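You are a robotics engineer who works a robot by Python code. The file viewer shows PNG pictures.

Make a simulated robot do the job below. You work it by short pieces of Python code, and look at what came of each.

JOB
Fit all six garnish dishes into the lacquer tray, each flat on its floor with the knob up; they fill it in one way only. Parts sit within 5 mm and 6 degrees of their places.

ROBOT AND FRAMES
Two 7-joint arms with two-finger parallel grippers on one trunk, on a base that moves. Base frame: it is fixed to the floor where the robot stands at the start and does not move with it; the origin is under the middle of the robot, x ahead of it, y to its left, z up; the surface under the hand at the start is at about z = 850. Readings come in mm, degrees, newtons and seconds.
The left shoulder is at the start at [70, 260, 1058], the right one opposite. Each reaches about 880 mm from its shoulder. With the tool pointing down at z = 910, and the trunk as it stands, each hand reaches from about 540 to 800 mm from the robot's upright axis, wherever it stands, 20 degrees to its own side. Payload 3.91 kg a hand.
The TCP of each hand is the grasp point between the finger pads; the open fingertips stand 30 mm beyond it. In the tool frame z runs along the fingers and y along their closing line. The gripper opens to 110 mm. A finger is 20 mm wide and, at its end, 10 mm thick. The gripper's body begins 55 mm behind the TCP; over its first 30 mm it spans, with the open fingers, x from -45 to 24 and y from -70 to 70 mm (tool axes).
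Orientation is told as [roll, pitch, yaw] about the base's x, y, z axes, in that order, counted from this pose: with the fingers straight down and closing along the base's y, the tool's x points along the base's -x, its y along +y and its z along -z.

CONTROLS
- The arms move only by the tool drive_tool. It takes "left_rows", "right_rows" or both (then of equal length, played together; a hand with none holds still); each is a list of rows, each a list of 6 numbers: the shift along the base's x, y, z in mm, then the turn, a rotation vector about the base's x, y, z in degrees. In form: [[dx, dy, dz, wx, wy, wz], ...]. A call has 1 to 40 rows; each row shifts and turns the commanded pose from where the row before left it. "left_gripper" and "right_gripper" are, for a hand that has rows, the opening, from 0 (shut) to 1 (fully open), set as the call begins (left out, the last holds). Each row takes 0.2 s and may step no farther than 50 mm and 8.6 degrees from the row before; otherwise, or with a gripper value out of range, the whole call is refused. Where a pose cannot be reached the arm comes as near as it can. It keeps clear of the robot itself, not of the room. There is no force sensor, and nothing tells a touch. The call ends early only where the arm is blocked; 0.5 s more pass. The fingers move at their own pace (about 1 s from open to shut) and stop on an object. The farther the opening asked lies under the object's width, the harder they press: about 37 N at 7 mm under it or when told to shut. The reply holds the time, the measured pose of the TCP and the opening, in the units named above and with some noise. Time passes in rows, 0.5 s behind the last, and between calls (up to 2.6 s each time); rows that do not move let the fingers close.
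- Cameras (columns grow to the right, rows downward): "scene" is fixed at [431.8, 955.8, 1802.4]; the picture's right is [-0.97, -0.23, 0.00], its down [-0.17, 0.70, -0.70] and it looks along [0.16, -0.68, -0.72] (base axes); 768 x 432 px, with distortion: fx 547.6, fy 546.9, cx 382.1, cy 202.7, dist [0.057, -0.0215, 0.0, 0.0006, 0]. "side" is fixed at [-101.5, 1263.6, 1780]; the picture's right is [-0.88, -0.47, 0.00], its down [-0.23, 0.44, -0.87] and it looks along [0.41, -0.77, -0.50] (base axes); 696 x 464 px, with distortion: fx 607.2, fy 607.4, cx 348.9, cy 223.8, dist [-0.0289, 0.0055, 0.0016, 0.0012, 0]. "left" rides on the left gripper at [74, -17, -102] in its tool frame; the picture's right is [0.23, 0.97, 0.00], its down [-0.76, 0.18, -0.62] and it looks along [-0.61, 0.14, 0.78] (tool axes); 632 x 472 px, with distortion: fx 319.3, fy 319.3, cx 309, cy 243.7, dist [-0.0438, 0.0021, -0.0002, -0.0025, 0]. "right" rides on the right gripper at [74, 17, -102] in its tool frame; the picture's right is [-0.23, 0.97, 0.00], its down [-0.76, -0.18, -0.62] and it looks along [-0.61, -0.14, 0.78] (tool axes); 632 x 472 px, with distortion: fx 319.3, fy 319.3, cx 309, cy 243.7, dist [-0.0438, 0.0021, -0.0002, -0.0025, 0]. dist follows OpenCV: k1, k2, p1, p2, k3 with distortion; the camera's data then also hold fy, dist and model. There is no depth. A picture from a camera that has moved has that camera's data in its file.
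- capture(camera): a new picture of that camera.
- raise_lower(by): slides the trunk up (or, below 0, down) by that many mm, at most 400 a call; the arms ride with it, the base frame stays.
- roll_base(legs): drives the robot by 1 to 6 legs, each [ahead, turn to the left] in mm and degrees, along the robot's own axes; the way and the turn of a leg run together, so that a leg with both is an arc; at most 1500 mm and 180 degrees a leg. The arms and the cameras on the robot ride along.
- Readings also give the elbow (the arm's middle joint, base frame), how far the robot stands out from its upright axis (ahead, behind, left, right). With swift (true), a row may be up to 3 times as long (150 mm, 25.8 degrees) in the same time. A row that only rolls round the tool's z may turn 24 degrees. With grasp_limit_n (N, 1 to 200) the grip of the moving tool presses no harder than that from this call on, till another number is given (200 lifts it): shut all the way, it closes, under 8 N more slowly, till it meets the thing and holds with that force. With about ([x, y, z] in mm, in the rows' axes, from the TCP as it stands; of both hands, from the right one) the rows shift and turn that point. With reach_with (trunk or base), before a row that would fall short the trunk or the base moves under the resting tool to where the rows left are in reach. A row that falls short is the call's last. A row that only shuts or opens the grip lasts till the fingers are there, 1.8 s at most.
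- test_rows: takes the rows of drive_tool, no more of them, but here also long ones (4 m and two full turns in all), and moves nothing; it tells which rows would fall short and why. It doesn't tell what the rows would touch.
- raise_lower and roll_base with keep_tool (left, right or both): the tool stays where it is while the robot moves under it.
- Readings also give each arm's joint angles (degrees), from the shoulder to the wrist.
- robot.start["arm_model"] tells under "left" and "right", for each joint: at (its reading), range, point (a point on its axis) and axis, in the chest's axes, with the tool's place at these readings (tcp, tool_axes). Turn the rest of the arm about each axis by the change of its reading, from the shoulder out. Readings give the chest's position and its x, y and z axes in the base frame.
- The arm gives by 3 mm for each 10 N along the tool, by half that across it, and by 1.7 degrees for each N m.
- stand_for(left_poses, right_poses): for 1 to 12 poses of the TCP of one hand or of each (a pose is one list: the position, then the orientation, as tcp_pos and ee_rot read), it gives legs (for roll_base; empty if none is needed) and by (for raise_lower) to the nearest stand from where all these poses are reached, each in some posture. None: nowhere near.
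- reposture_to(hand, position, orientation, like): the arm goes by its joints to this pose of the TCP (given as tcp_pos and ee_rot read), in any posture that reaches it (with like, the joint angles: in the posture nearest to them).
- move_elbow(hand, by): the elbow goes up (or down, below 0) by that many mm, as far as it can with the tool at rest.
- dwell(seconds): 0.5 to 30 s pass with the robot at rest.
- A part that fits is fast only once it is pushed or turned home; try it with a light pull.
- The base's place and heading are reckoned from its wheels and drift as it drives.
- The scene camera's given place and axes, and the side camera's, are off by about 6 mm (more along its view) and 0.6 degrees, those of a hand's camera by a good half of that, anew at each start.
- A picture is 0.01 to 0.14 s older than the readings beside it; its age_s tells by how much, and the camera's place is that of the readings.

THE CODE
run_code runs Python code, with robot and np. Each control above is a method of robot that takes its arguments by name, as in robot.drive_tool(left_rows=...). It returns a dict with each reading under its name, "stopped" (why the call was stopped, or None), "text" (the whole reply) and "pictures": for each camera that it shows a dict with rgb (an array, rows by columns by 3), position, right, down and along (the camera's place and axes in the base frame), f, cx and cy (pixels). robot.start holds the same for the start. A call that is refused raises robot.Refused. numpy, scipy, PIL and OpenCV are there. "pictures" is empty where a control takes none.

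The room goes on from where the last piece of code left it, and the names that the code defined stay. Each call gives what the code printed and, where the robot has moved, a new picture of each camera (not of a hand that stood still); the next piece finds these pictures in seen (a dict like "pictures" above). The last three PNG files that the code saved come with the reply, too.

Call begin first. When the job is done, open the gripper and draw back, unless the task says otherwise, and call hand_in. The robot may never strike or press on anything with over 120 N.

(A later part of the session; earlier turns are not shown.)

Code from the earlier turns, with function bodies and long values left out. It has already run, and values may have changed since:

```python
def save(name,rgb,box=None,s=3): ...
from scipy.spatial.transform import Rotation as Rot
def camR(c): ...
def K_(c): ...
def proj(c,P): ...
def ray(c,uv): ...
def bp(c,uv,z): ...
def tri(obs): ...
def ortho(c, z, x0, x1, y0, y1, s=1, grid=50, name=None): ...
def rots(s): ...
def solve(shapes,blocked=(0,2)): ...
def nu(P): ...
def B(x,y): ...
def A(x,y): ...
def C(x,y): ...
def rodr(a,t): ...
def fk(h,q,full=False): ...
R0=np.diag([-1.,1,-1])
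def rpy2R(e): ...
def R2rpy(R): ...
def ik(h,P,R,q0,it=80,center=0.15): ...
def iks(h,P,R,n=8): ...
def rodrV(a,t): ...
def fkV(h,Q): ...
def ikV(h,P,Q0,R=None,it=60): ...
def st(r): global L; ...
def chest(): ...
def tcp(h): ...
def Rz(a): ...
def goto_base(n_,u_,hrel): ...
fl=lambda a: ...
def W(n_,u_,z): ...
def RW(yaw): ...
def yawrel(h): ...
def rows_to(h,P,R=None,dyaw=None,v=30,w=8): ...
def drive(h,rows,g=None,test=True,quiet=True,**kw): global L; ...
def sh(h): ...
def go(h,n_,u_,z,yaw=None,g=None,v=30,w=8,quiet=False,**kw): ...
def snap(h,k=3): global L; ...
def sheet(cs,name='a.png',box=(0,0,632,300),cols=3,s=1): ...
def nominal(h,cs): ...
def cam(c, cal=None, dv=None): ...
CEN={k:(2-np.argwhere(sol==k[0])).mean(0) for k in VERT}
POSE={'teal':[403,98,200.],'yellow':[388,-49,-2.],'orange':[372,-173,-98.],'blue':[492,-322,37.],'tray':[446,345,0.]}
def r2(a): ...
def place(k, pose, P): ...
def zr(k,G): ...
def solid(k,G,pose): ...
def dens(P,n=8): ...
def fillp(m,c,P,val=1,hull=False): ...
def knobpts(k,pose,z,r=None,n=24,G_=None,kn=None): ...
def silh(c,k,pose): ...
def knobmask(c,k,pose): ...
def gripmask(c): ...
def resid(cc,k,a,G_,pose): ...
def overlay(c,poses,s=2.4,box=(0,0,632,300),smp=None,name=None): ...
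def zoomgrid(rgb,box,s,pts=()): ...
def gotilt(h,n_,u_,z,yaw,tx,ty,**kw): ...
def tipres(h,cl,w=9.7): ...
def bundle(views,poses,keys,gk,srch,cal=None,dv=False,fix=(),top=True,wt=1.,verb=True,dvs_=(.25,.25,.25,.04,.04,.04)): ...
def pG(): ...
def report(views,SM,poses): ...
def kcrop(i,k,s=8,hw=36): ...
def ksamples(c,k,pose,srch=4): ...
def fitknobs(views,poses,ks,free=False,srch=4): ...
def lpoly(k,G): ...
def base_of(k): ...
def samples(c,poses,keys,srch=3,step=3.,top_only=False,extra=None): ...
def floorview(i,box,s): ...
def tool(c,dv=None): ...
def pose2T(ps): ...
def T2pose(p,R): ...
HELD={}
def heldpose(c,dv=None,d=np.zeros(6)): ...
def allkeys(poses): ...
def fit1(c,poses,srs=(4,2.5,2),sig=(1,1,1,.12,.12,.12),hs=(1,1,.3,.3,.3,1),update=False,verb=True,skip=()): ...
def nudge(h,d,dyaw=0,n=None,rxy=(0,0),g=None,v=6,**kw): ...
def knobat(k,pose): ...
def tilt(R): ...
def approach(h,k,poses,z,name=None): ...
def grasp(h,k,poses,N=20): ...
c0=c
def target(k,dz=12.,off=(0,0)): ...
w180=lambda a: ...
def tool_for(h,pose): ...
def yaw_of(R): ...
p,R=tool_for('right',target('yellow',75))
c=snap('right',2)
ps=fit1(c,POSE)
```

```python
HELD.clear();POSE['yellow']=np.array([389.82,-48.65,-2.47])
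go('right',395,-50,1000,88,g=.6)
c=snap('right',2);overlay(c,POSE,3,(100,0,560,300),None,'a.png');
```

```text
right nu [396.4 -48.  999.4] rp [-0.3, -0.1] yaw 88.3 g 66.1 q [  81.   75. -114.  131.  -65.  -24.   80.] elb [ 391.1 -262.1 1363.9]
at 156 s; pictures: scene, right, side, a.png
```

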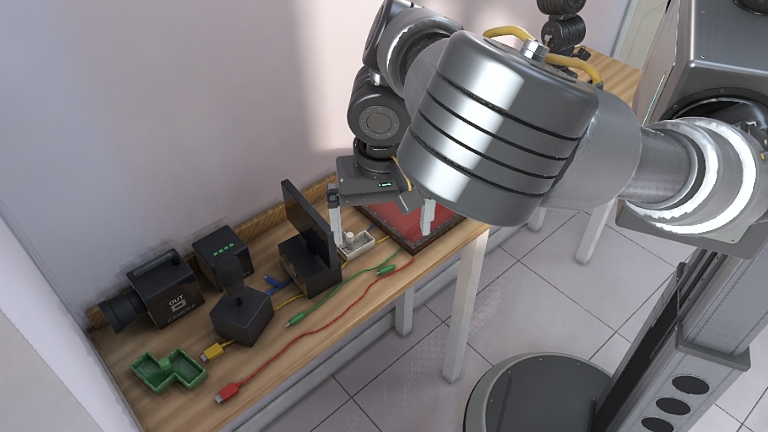

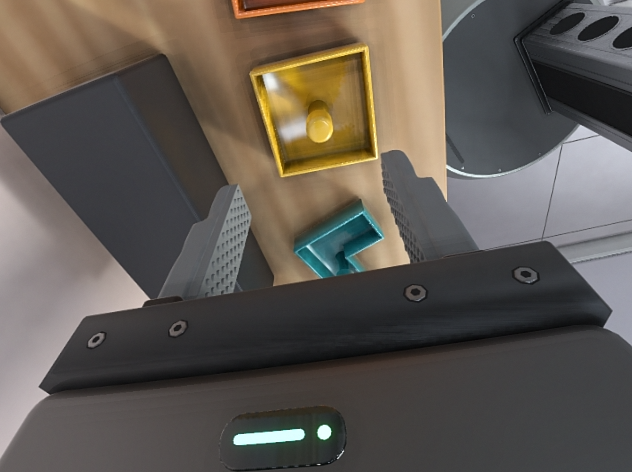

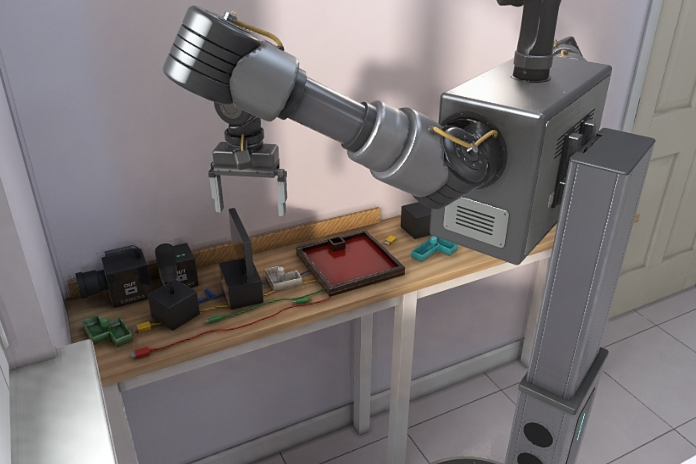

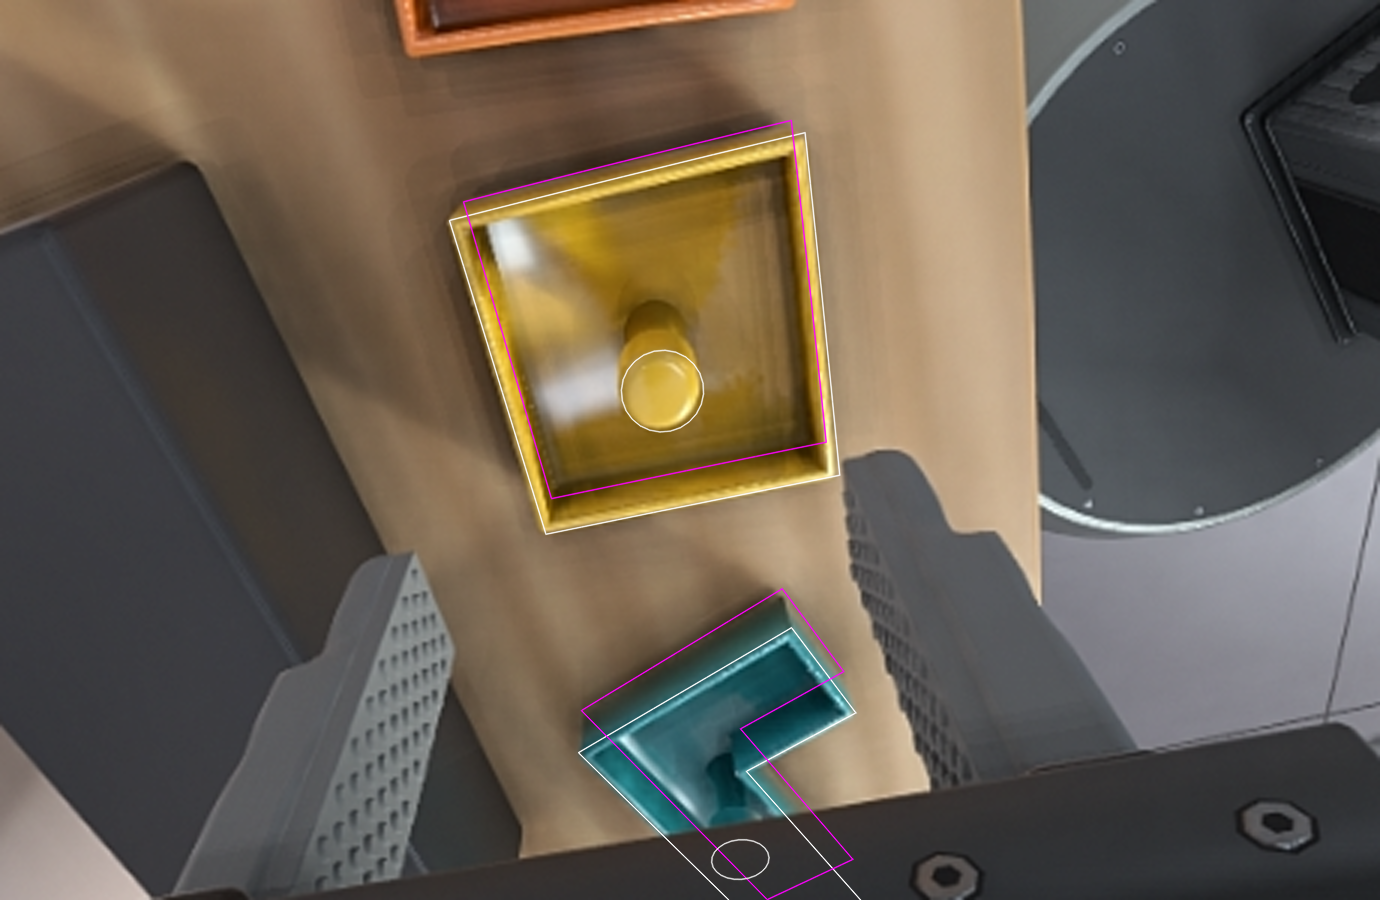

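```python
c=snap('right',2);Vy=[c];bundle(Vy,POSE,allkeys(POSE),[],3,dv=True,fix=('tray','teal','orange','blue'),dvs_=(.7,.7,.7,.12,.12,.12));print(POSE['yellow'])
kn=knobat('yellow',POSE['yellow'])
go('right',kn[0],kn[1],945,88,g=.33,v=15)
c=approach('right','yellow',POSE,906.5)
c0=approach('right','yellow',POSE,None)
c1=grasp('right','yellow',POSE,N=30);print(L['text'])
nudge('right',[0,0,3],n=3);sh('right');c2=snap('right',2);sh('right')
rest={a:b for a,b in POSE.items() if a!='yellow'}
ps=fit1(c2,rest,hs=(1,1,3,1,1,1));print(ps['yellow'])
sheet([c0,c1,c2],'a.png',(190,0,430,290),3,2.6)
```

```text
n 145 median|e| 0.09 px rms 0.42
[390.52 -49.23  -3.15]
right nu [390.2 -50.1 943.5] rp [0.0, 0.2] yaw 87.9 g 35.8 q [  75.   71. -120.  124.  -53.  -28.   74.] elb [ 400.5 -249.7 1340. ]
 dv [ 0.14 -0.03  0.5   0.   -0.01  0.  ] inhand  
   orange[2:-0.0(36) 3:0.1(4)] yellow[0:-0.0(20) 2:0.0(28) 3:0.0(21)] yellow_in[1:-0.0(33)]
 true tcp [390.34 -50.42 944.15] knob - grip point [0.1  1.26] tilt fix [0.2 0.2]
right nu [390.  -48.2 906.2] rp [0.2, 0.0] yaw 88.2 g 35.8 q [  69.   68. -120.  118.  -46.  -28.   70.] elb [ 408.3 -237.6 1320.7]
 dv [ 0.85 -0.3   0.4   0.03 -0.   -0.07] inhand  
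   orange[2:-0.1(36) 3:-0.2(4)] yellow[0:-0.1(18) 2:-0.2(20) 3:0.1(21)] yellow_in[1:-0.0(33)]
 true tcp [390.84 -48.76 906.75] knob - grip point [-0.28 -0.49] tilt fix [-0.03 -0.1 ]
right nu [390.2 -48.5 906.1] rp [0.2, 0.0] yaw 88.2 g 16.8 q [  69.   68. -120.  118.  -46.  -28.   70.] elb [ 408.3 -237.6 1320.7]
 dv [ 0.63 -0.26  0.23 -0.01 -0.01 -0.03] inhand [ 0.04 -0.77  0.02  0.11  0.04  0.09] 
   orange[2:0.0(36) 3:0.5(4)] yellow[0:0.0(21) 2:0.0(36) 3:-0.0(6)] yellow_in[1:0.0(33)]
[391.08 -49.28  -3.2   -0.19  -0.08  -0.12] [ 0.46 -0.21 36.62]
time: 164.9
left_tcp_pos: [535.7, 465.7, 1262.0]
left_ee_rot: [-0.1, -0.2, -67.9]
left_grip_width: 110.2
left_joint angles: [136.2, 45.3, -128.7, 125.2, -69.6, 23.3, 103.3]
left_elbow: [412.3, 669.1, 1584.3]
right_tcp_pos: [291.0, -264.7, 906.1]
right_ee_rot: [0.2, 0.0, 53.0]
right_grip_width: 16.8
right_joint angles: [68.8, 68.5, -120.1, 118.1, -46.5, -28.1, 69.5]
right_elbow: [196.7, -429.5, 1320.7]
trunk travel left (down, up): [-905.0, 35.0]
robot x, y, heading: [58.8, 199.3, -8.0]
stands out: [497.0, 284.0, 592.0, 680.0]
chest position: [65.2, 198.2, 1395.4]
chest axes: [[0.9904, -0.1382, -0.0001], [0.1382, 0.9904, 0.0], [0.0001, -0.0001, 1.0]]
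right nu [390.9 -48.8 908.5] rp [0.2, 0.0] yaw 88.2 g 16.8 q [  69.   69. -120.  118.  -47.  -28.   70.] elb [ 407.8 -234.8 1322.6]
right nu [391.1 -48.9 908.8] rp [0.2, 0.0] yaw 88.2 g 16.8 q [  69.   69. -120.  118.  -47.  -28.   70.] elb [ 407.8 -234.8 1322.6]
 dv [ 0.13 -0.21  0.05 -0.    0.   -0.06] inhand [-0.02  0.04  0.06  0.23  0.02  0.02] 
   orange[2:-0.0(36) 3:-0.0(4)] yellow[0:0.0(21) 2:0.0(36) 3:-0.1(6)] yellow_in[1:0.0(33)]
[391.26 -49.55  -3.25   2.27  -0.09  -0.34]
at 167 s; pictures: scene, right, side, a.png
```

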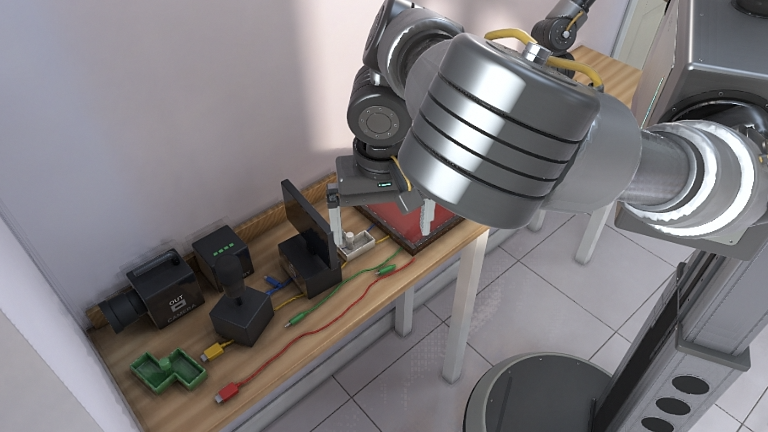

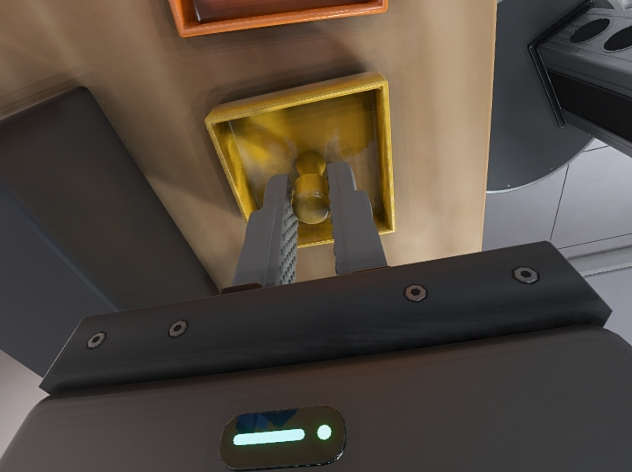

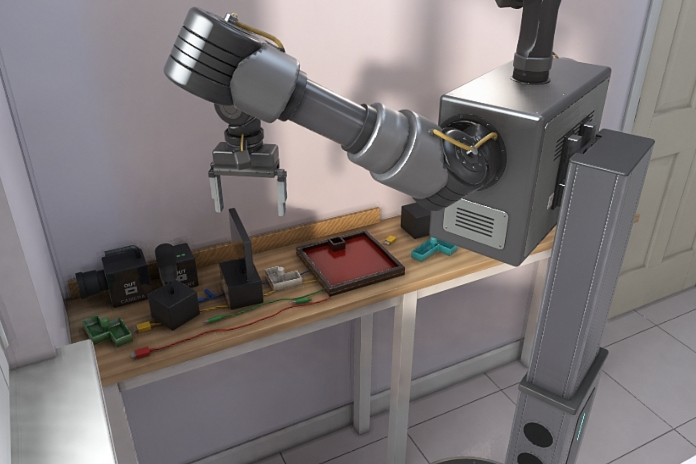

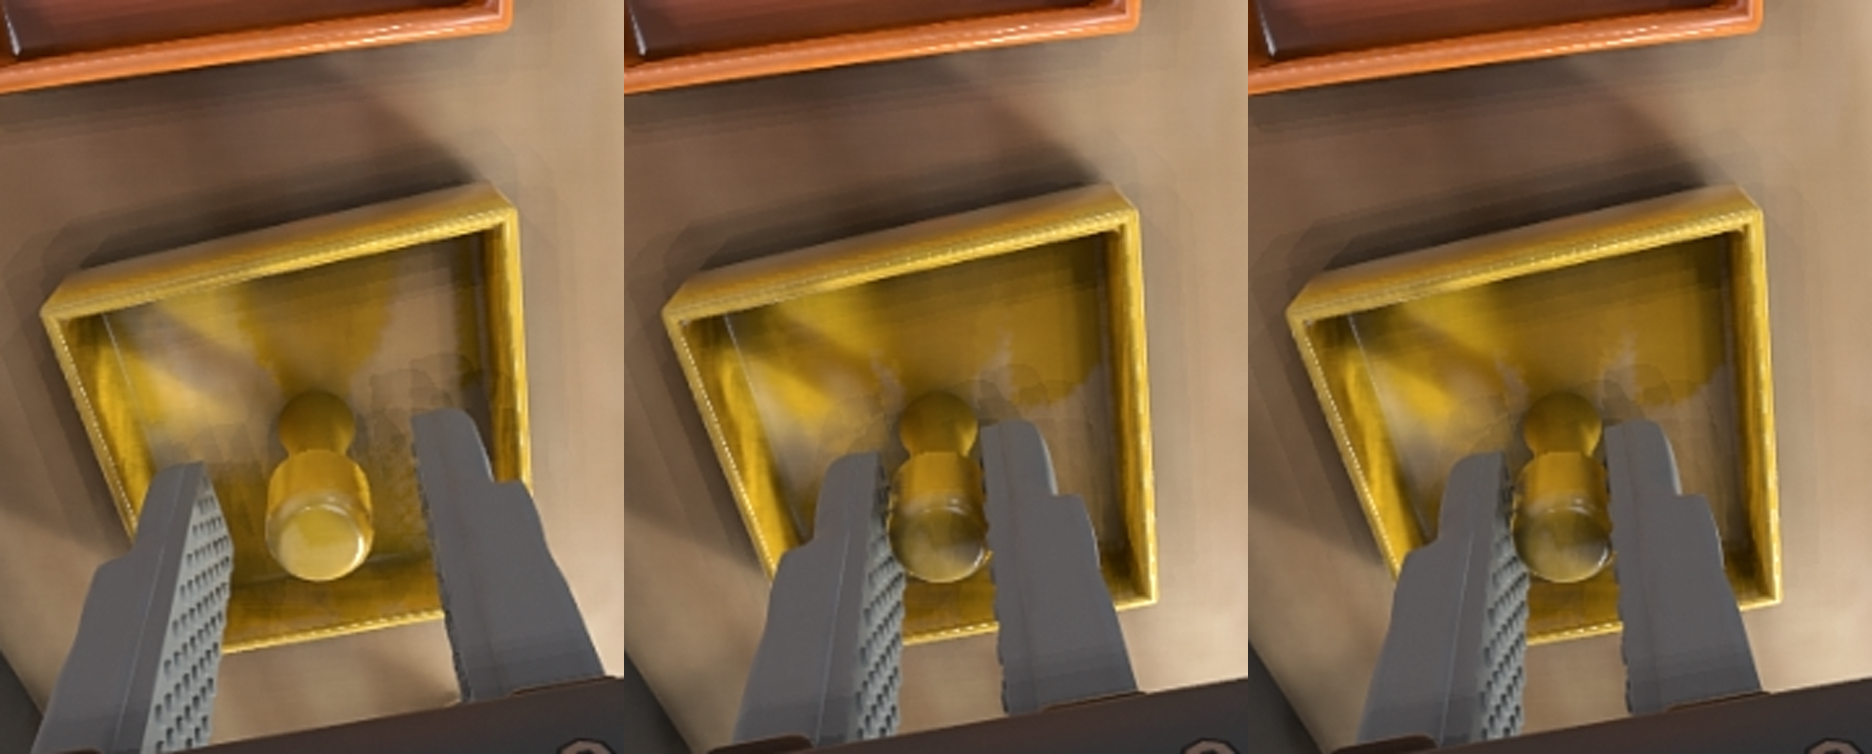

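```python
def chk(h,poses,**kw):
    c=snap(h,2)
    if L[h+'_grip_width']<12: raise RuntimeError('grip lost %s'%L[h+'_grip_width'])
    ps=fit1(c,poses,**kw);k=HELD[h][0];print('  ',k,ps[k],'g',L[h+'_grip_width']);return c
robot.dwell(seconds=4)
c3=chk('right',rest,hs=(1,1,3,1,1,1))
nudge('right',[0,0,5],n=3);c4=chk('right',rest,hs=(1,1,3,1,1,1))
nudge('right',[0,0,10],n=4);c5=chk('right',rest,hs=(1,1,3,1,1,1))
sheet([c3,c4,c5],'a.png',(190,0,430,290),3,2.6)
```

```text
dv [ 0.11 -0.2   0.04 -0.    0.   -0.06] inhand [-0.02  0.04  0.06  0.24  0.02  0.03] 
   orange[2:-0.0(36) 3:-0.0(4)] yellow[0:-0.0(21) 2:0.0(36) 3:-0.1(6)] yellow_in[1:-0.0(33)]
   yellow [391.24 -49.54  -3.26   2.27  -0.09  -0.34] g 16.8
 dv [ 0.12 -0.25  0.04 -0.    0.   -0.06] inhand [-0.02  0.05  0.07  0.23  0.03  0.01] 
   orange[2:-0.0(36) 3:0.0(4)] yellow[0:0.0(21) 2:0.0(36) 3:-0.1(6)] yellow_in[1:0.0(33)]
   yellow [390.86 -48.87  -3.24   6.45  -0.09  -0.33] g 16.8
 dv [-0.51 -0.26 -0.16  0.    0.01 -0.07] inhand [-0.03  0.06  0.07  0.25  0.02  0.04] 
   orange[2:-0.0(36) 3:-0.1(4)] yellow[0:0.0(17) 2:0.0(36) 3:-0.1(6)] yellow_in[1:0.0(33)]
   yellow [390.49 -48.99  -3.27  17.7   -0.08  -0.35] g 16.8
at 176 s; pictures: scene, right, side, a.png
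```

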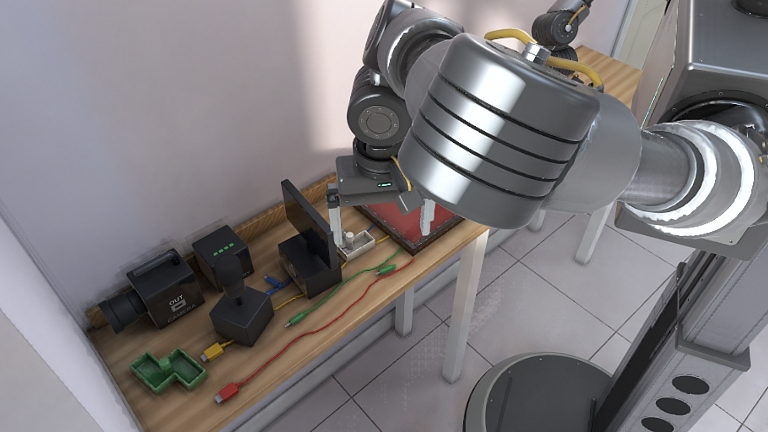

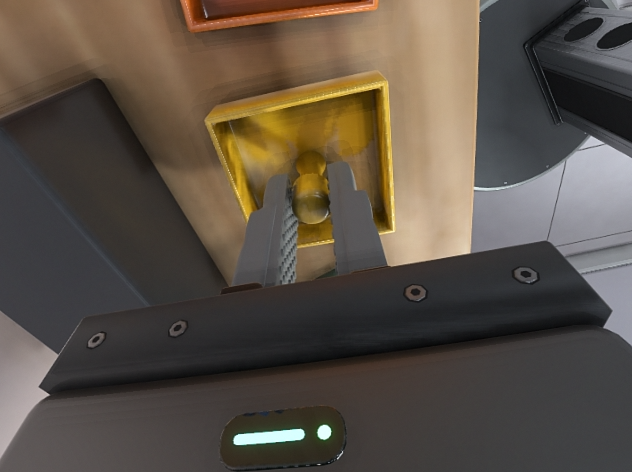

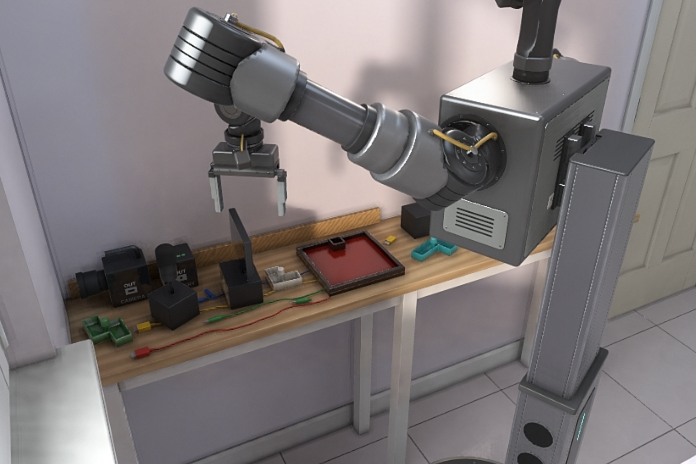

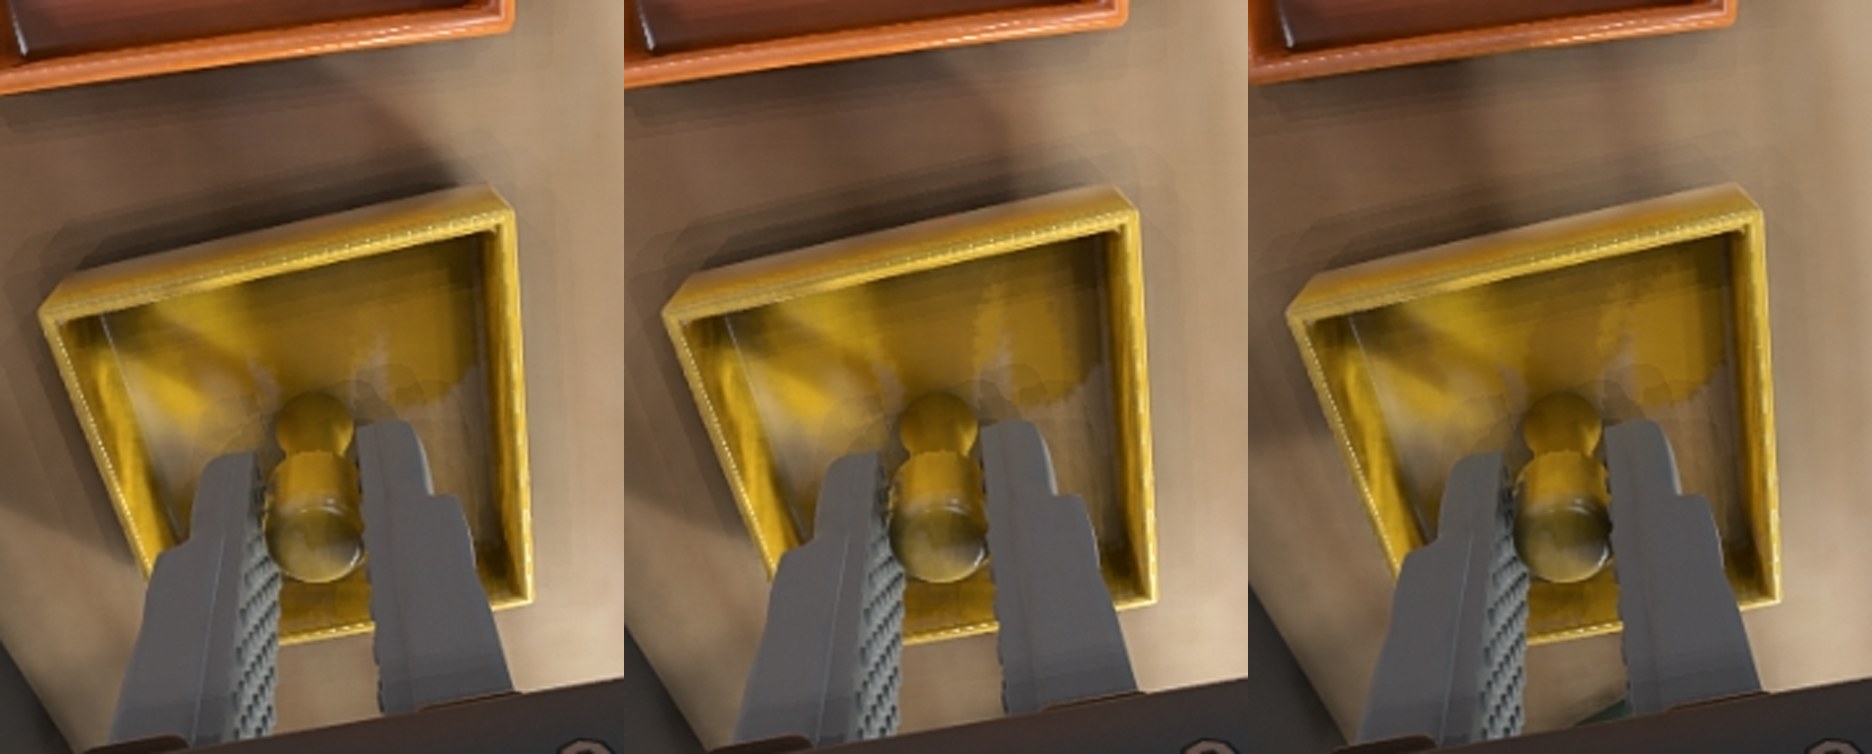

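```python
del POSE['yellow']
fit1(c5,POSE,update=True,verb=False)
nudge('right',[0,0,42],v=6);c=chk('right',POSE)
p,R=tool_for('right',target('yellow',60));print(p,yaw_of(R))
go('right',400,p[1],p[2],yaw_of(R)%360,v=15);c=chk('right',POSE)
go('right',p[0],p[1],p[2],yaw_of(R)%360,v=12);c=chk('right',POSE)
print(c['poses']['yellow']-target('yellow'))
overlay(c,c['poses'],3,(100,0,560,300),c['sm'],'a.png');
```

```text
dv [ 0.46 -0.48  0.12 -0.01 -0.01 -0.04] inhand [ 0.06 -0.04 -0.1   0.05  0.06  0.01] 
   orange[2:-0.0(36)] yellow[0:-0.1(21) 2:-0.1(35) 3:0.0(6)] yellow_in[1:0.0(33)]
   yellow [391.32 -49.77  -3.23  57.48  -0.15  -0.19] g 16.8
[506.12 287.03 966.54] 92.17969755274675
right nu [399.7 288.1 969.3] rp [0.2, -0.1] yaw 91.9 g 16.8 q [  82.   18. -112.  103.  -68.  -12.  109.] elb [ 482.4   85.7 1328.2]
 dv [-0.74  0.03  0.77 -0.    0.    0.  ] inhand [ 0.12  0.03 -0.16  0.03  0.05 -0.04] 
   tray[0:0.0(65) 2:0.1(75)] trayin[1:-0.1(91)] cup[0:-0.1(16) 3:-0.0(16)] yellow[0:-0.1(21) 2:-0.1(36) 3:-0.0(6)] yellow_in[1:-0.0(33)]
   yellow [399.3  286.96   0.56  63.84   0.07  -0.15] g 16.8
right nu [504.7 287.  964.8] rp [0.2, 0.0] yaw 92.3 g 16.8 q [  83.   19. -113.   82.  -64.   -3.   88.] elb [ 486.5   78.5 1337.1]
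 dv [-0.02  0.33 -0.26  0.06  0.   -0.06] inhand [ 0.11 -0.01 -0.12  0.02  0.04 -0.  ] 
   tray[0:-0.4(8) 2:0.0(66)] trayin[1:-0.2(97)] cup[3:0.7(5)] yellow[0:-0.1(21) 2:-0.1(36) 3:-0.0(6)] yellow_in[1:-0.0(33)]
   yellow [504.75 286.59   0.87  58.27  -0.05  -0.25] g 16.8
[-1.35 -0.05  0.06 46.27 -0.05 -0.25]
at 188 s; pictures: scene, right, side, a.png
```

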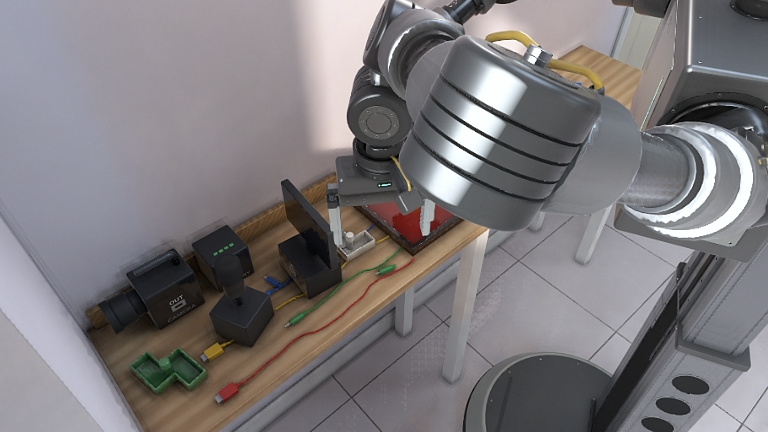

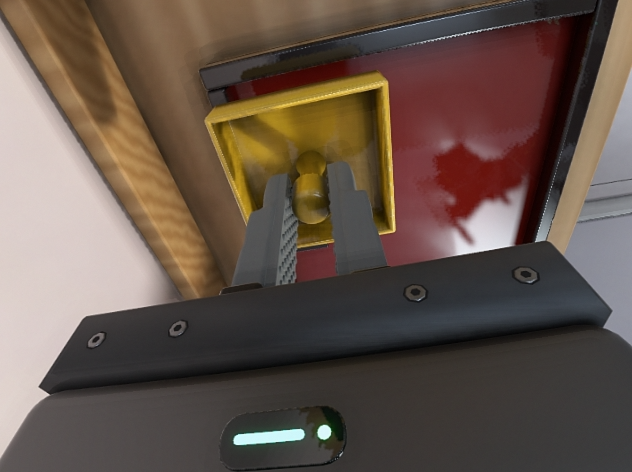

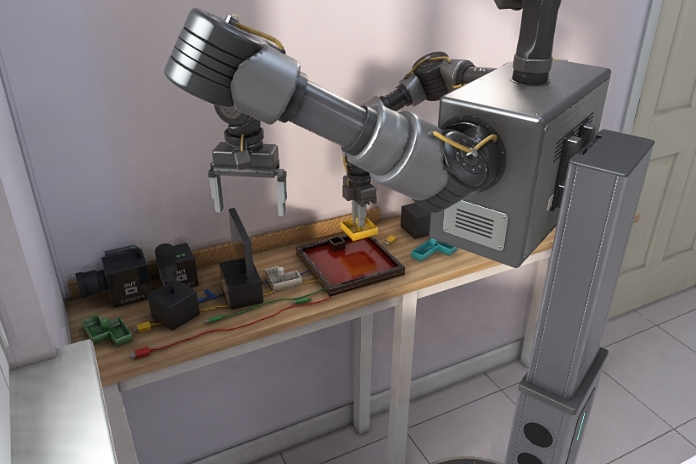

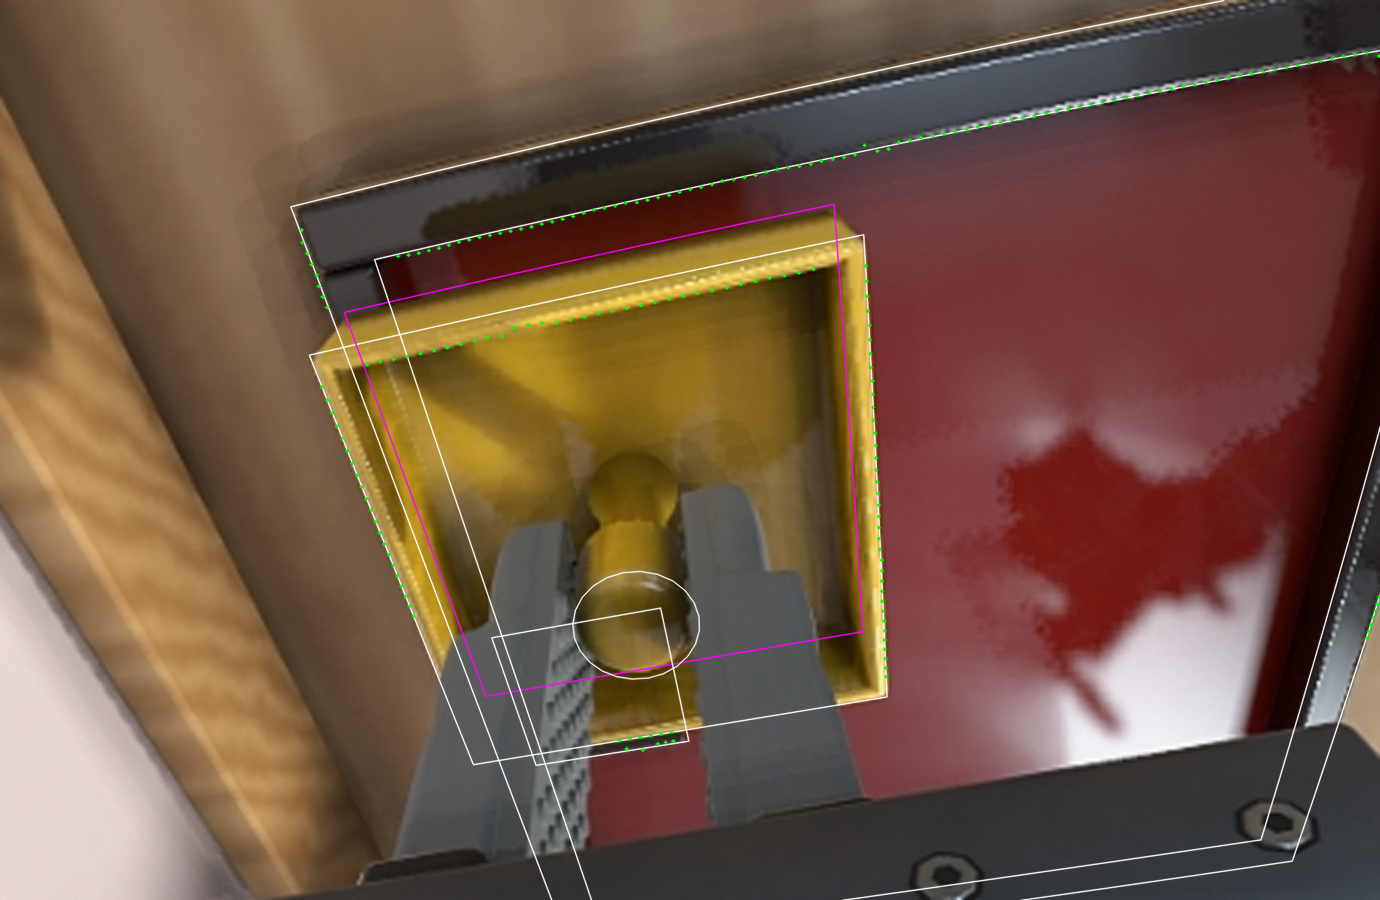

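```python
def err(c,k,off=(0,0)):
    e=c['poses'][k]-target(k,off=off);e[2]=w180(e[2]);return e
def step(h,dz,off=(0,0),gain=1.,c=None,verb=True,level=True,v=4):
    k=HELD[h][0];c=c or LASTC[h];tg=target(k,dz,off);cur=c['poses'][k]
    p,R=tool(c);pk,Rk=pose2T(cur);pt,Rt=pose2T(tg)
    rv=Rot.from_matrix(Rt@Rk.T).as_rotvec(degrees=True)*gain
    if not level: rv[:2]=0
    d=pt-pk;d[:2]*=gain
    d=d+Rot.from_rotvec(rv,degrees=True).apply(p-pk)-(p-pk)
    nudge(h,d,rv[2],rxy=rv[:2],v=v,n=max(2,int(np.ceil(np.linalg.norm(d)/v))))
    return look(h,off,verb)
LASTC={}
def look(h,off=(0,0),verb=True):
    k=HELD[h][0];c=snap(h,2)
    if L[h+'_grip_width']<12: raise RuntimeError('grip lost')
    fit1(c,POSE,verb=verb);LASTC[h]=c;e=err(c,k,off);e[3]+=12
    print('>>',k,'err n,u,yaw',e[:3],'dz %.2f'%e[3],'tilt',e[4:],'inhand',c['d'],'readz %.1f'%c['p'][2]);return c
LASTC['right']=c
c=step('right',39)
c=step('right',38)
c=step('right',37)
overlay(c,c['poses'],4,(150,20,450,290),c['sm'],'a.png');
```

```text
dv [-0.47 -0.21  0.31  0.01  0.03 -0.  ] inhand [ 0.11 -0.01 -0.11  0.02  0.02  0.  ] 
   tray[0:-0.0(8) 2:-0.0(41)] trayin[1:-0.0(94)] yellow[0:-0.0(21) 2:-0.1(36) 3:-0.0(6)] yellow_in[1:0.0(33)]
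>> yellow err n,u,yaw [ 0.9  -0.04  0.11] dz 39.33 tilt [-0.08 -0.23] inhand [ 0.11 -0.01 -0.11  0.02  0.02  0.  ] readz 945.5
 dv [-0.24  0.53  0.31  0.04  0.03 -0.04] inhand [ 0.08  0.02 -0.04  0.   -0.    0.01] 
   tray[0:-0.5(8) 2:0.0(45)] trayin[1:-0.1(92)] yellow[0:0.0(21) 2:-0.0(36) 3:-0.0(6)] yellow_in[1:0.0(33)]
>> yellow err n,u,yaw [-0.52  0.18  0.17] dz 38.07 tilt [-0.25  0.48] inhand [ 0.08  0.02 -0.04  0.   -0.    0.01] readz 944.2
 dv [0.07 0.25 0.26 0.03 0.01 0.01] inhand [ 0.11 -0.01 -0.13  0.03  0.02  0.01] 
   tray[0:0.0(8) 2:-0.0(40)] trayin[1:-0.0(93)] yellow[0:-0.1(21) 2:-0.1(36) 3:-0.0(6)] yellow_in[1:0.0(33)]
>> yellow err n,u,yaw [-0.01 -0.96 -0.39] dz 37.20 tilt [0.12 0.05] inhand [ 0.11 -0.01 -0.13  0.03  0.02  0.01] readz 943.3
at 194 s; pictures: scene, right, side, a.png
```

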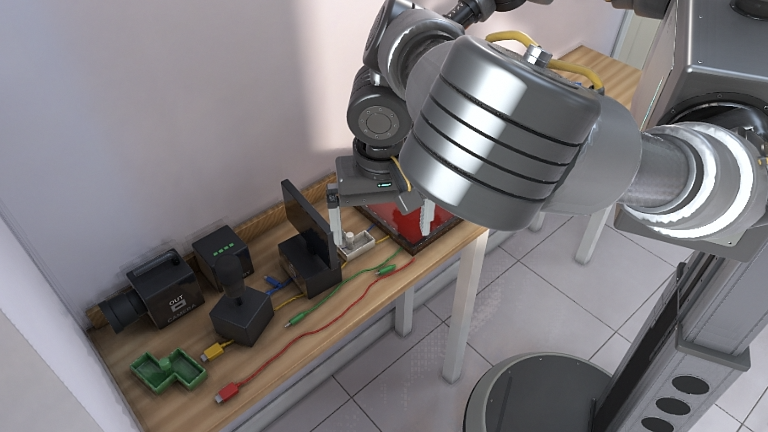

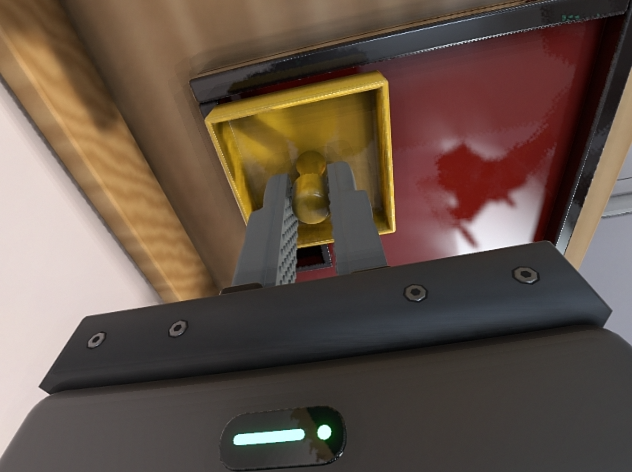

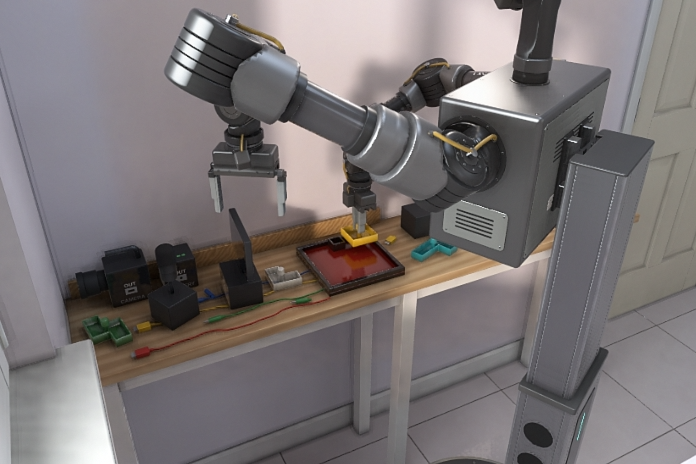

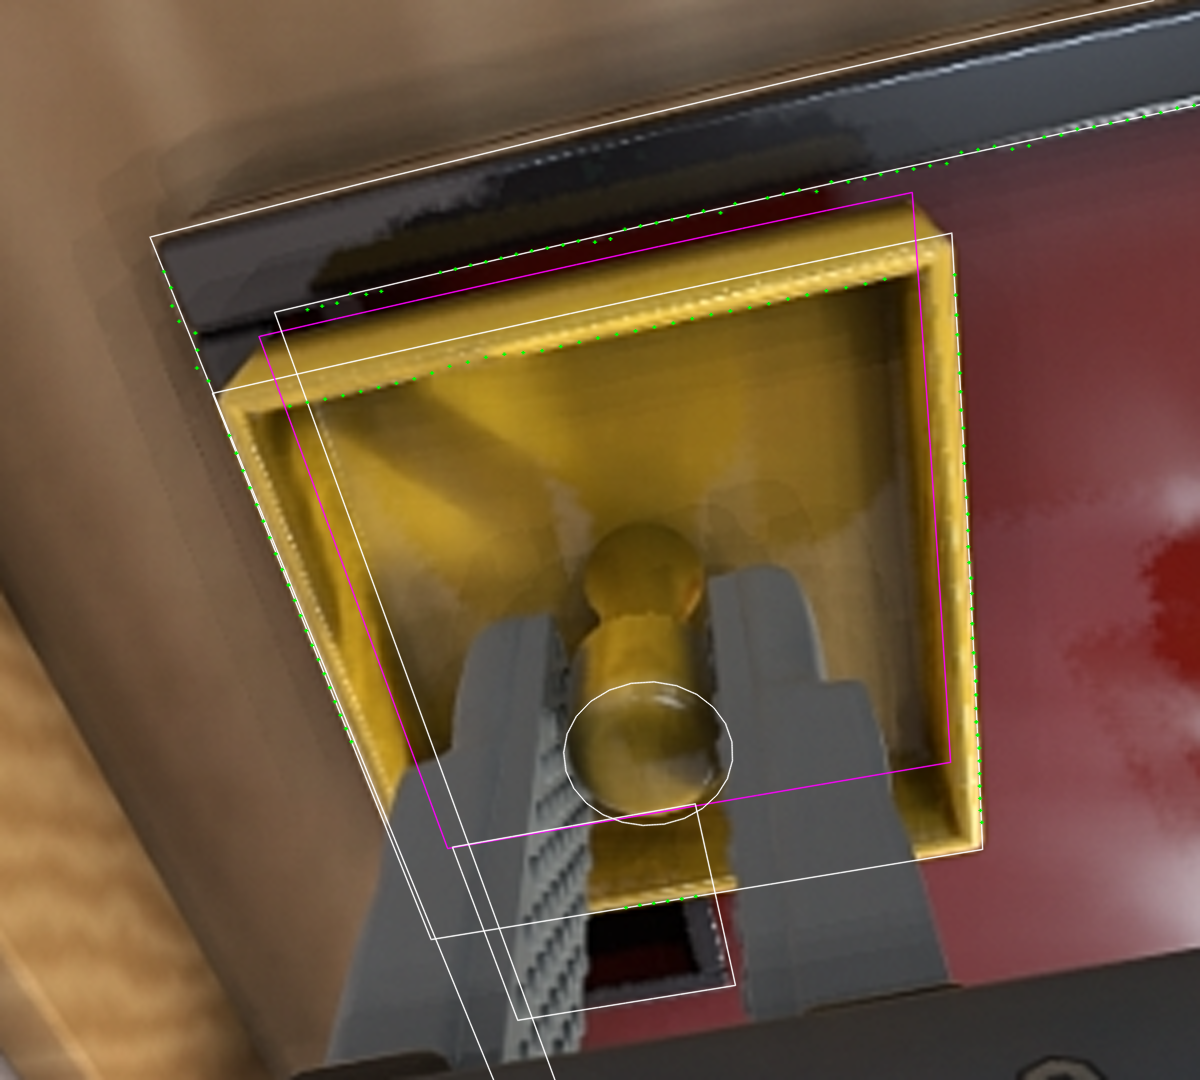

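```python
h='right'
for d in [(0,0,0),(0,0,0),(0,0,6),(0,0,6),(0,0,-6),(0,0,-6),(0,.5,0),(0,.5,0),(.5,0,0)]:
    nudge(h,d,n=3);print(d,end=' ');c=look(h,verb=False);print('     read',nu(c['p']),L['right_joint angles'],L['chest position'])
```

```text
(0, 0, 0) >> yellow err n,u,yaw [-0.03 -0.93 -0.4 ] dz 37.19 tilt [0.13 0.05] inhand [ 0.12 -0.01 -0.13  0.02  0.02  0.02] readz 943.4
     read [506.1 285.8 943.4] [80.7, 19.0, -113.5, 79.3, -62.3, -3.4, 86.6] [63.9, 198.6, 1391.5]
(0, 0, 0) >> yellow err n,u,yaw [-0.04 -0.92 -0.4 ] dz 37.19 tilt [0.13 0.05] inhand [ 0.12 -0.01 -0.13  0.02  0.02  0.02] readz 943.4
     read [506.1 285.8 943.4] [80.7, 19.0, -113.5, 79.3, -62.3, -3.4, 86.6] [63.9, 198.6, 1391.5]
(0, 0, 6) >> yellow err n,u,yaw [-0.13 -0.04 -0.43] dz 44.31 tilt [0.16 0.06] inhand [ 0.11  0.   -0.11  0.02  0.02  0.02] readz 951.3
     read [506.4 286.1 951.3] [81.4, 19.2, -113.1, 80.1, -63.0, -3.3, 87.1] [63.9, 198.6, 1391.5]
(0, 0, 6) >> yellow err n,u,yaw [-0.44 -0.5  -0.45] dz 49.46 tilt [0.16 0.05] inhand [ 0.11  0.   -0.11  0.02  0.02  0.03] readz 956.0
     read [505.2 286.  956. ] [81.9, 19.4, -112.8, 80.9, -63.5, -3.2, 87.5] [63.9, 198.6, 1391.5]
(0, 0, -6) >> yellow err n,u,yaw [-1.3   0.04 -0.41] dz 43.39 tilt [0.15 0.1 ] inhand [ 0.11  0.   -0.1   0.02  0.02  0.03] readz 949.4
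     read [505.7 287.  949.4] [81.2, 19.2, -112.9, 80.2, -63.1, -3.5, 87.2] [63.9, 198.7, 1391.5]
(0, 0, -6) >> yellow err n,u,yaw [-0.78  0.34 -0.47] dz 38.06 tilt [ 0.17 -0.  ] inhand [ 0.08  0.03 -0.02  0.01 -0.02  0.05] readz 946.3
     read [504.5 286.7 946.4] [80.6, 18.9, -113.1, 79.2, -62.6, -3.6, 86.6] [63.9, 198.7, 1391.5]
(0, 0.5, 0) >> yellow err n,u,yaw [-0.79  0.3  -0.49] dz 38.04 tilt [0.17 0.  ] inhand [ 0.08  0.03 -0.01  0.   -0.02  0.06] readz 946.4
     read [504.5 286.6 946.4] [80.6, 18.9, -113.1, 79.2, -62.6, -3.6, 86.6] [63.9, 198.6, 1391.5]
(0, 0.5, 0) >> yellow err n,u,yaw [-0.49  0.5  -0.45] dz 38.23 tilt [0.14 0.07] inhand [ 0.11  0.   -0.09  0.02 -0.    0.06] readz 944.2
     read [505.6 287.7 944.2] [80.7, 18.9, -113.0, 79.2, -62.7, -3.5, 86.6] [63.9, 198.6, 1391.5]
(0.5, 0, 0) >> yellow err n,u,yaw [-0.19  0.7  -0.45] dz 37.61 tilt [0.16 0.11] inhand [ 0.11  0.01 -0.09  0.02 -0.    0.06] readz 943.3
     read [507.1 287.6 943.3] [80.6, 18.8, -113.1, 79.1, -62.6, -3.5, 86.5] [63.9, 198.6, 1391.5]
at 210 s; pictures: scene, side
```

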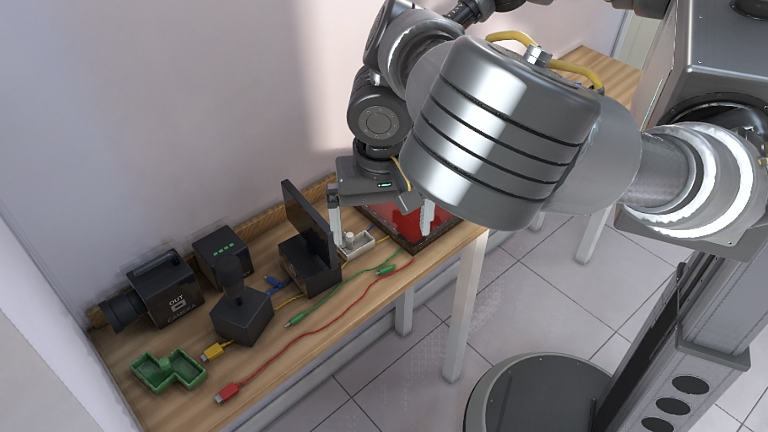

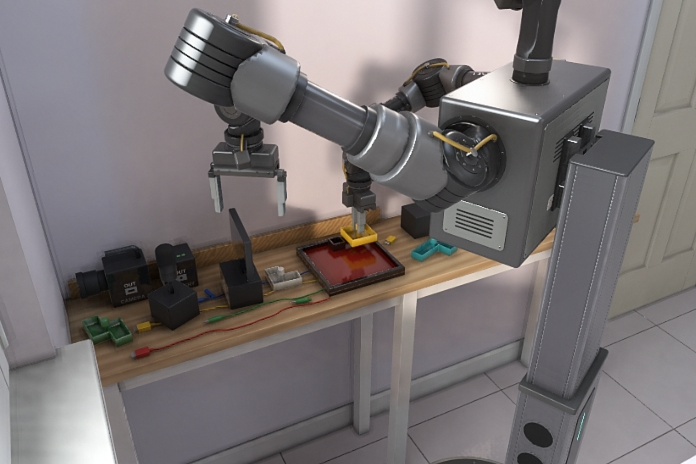

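```python
def tstep(h,dz,off=(0,0),gain=1.,verb=False):
    k=HELD[h][0];e=err(LASTC[h],k,off);d=np.array([-e[0]*gain,-e[1]*gain,dz-12-e[3]])
    nudge(h,d,n=max(2,int(np.ceil(np.linalg.norm(d)/3))));return look(h,off,verb)
def rotfix(h,tol=.18,ttol=.35,n=5,off=(0,0)):
    k=HELD[h][0]
    for i in range(n):
        e=err(LASTC[h],k,off)
        if abs(e[2])<tol and np.hypot(*e[4:])<ttol: break
        step(h,e[3]+12,off,verb=False)
def align(h,dz,tol=.3,n=6,off=(0,0)):
    k=HELD[h][0]
    for i in range(n):
        e=err(LASTC[h],k,off)
        if np.abs(e[:2]).max()<tol and abs(e[3]+12-dz)<1: break
        tstep(h,dz,off)
rotfix('right');align('right',36)
for dz in (34,32,30): c=tstep('right',dz)
overlay(c,c['poses'],4,(150,20,450,290),c['sm'],'a.png');
```

```text
>> yellow err n,u,yaw [0.97 0.35 0.13] dz 37.49 tilt [-0.17 -0.25] inhand [ 0.11  0.01 -0.1   0.01  0.01  0.04] readz 944.3
>> yellow err n,u,yaw [-1.2  -0.12  0.11] dz 36.29 tilt [-0.12 -0.23] inhand [ 0.08  0.04 -0.01 -0.   -0.02  0.05] readz 942.4
>> yellow err n,u,yaw [0.3  0.67 0.12] dz 36.24 tilt [-0.17 -0.25] inhand [ 0.12  0.01 -0.1   0.01  0.01  0.05] readz 942.8
>> yellow err n,u,yaw [-0.06  0.04  0.12] dz 35.74 tilt [-0.14 -0.25] inhand [ 0.09  0.04 -0.02 -0.   -0.01  0.05] readz 943.1
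>> yellow err n,u,yaw [ 0.24 -1.17  0.14] dz 35.11 tilt [-0.15 -0.24] inhand [ 0.09  0.03 -0.03  0.   -0.01  0.06] readz 942.3
>> yellow err n,u,yaw [0.28 0.45 0.12] dz 30.75 tilt [-0.13 -0.23] inhand [ 0.12  0.02 -0.09  0.01  0.02  0.06] readz 937.1
>> yellow err n,u,yaw [0.05 0.08 0.13] dz 29.73 tilt [-0.18 -0.23] inhand [ 0.11  0.02 -0.08  0.01  0.02  0.05] readz 936.2
at 222 s; pictures: scene, right, side, a.png
```

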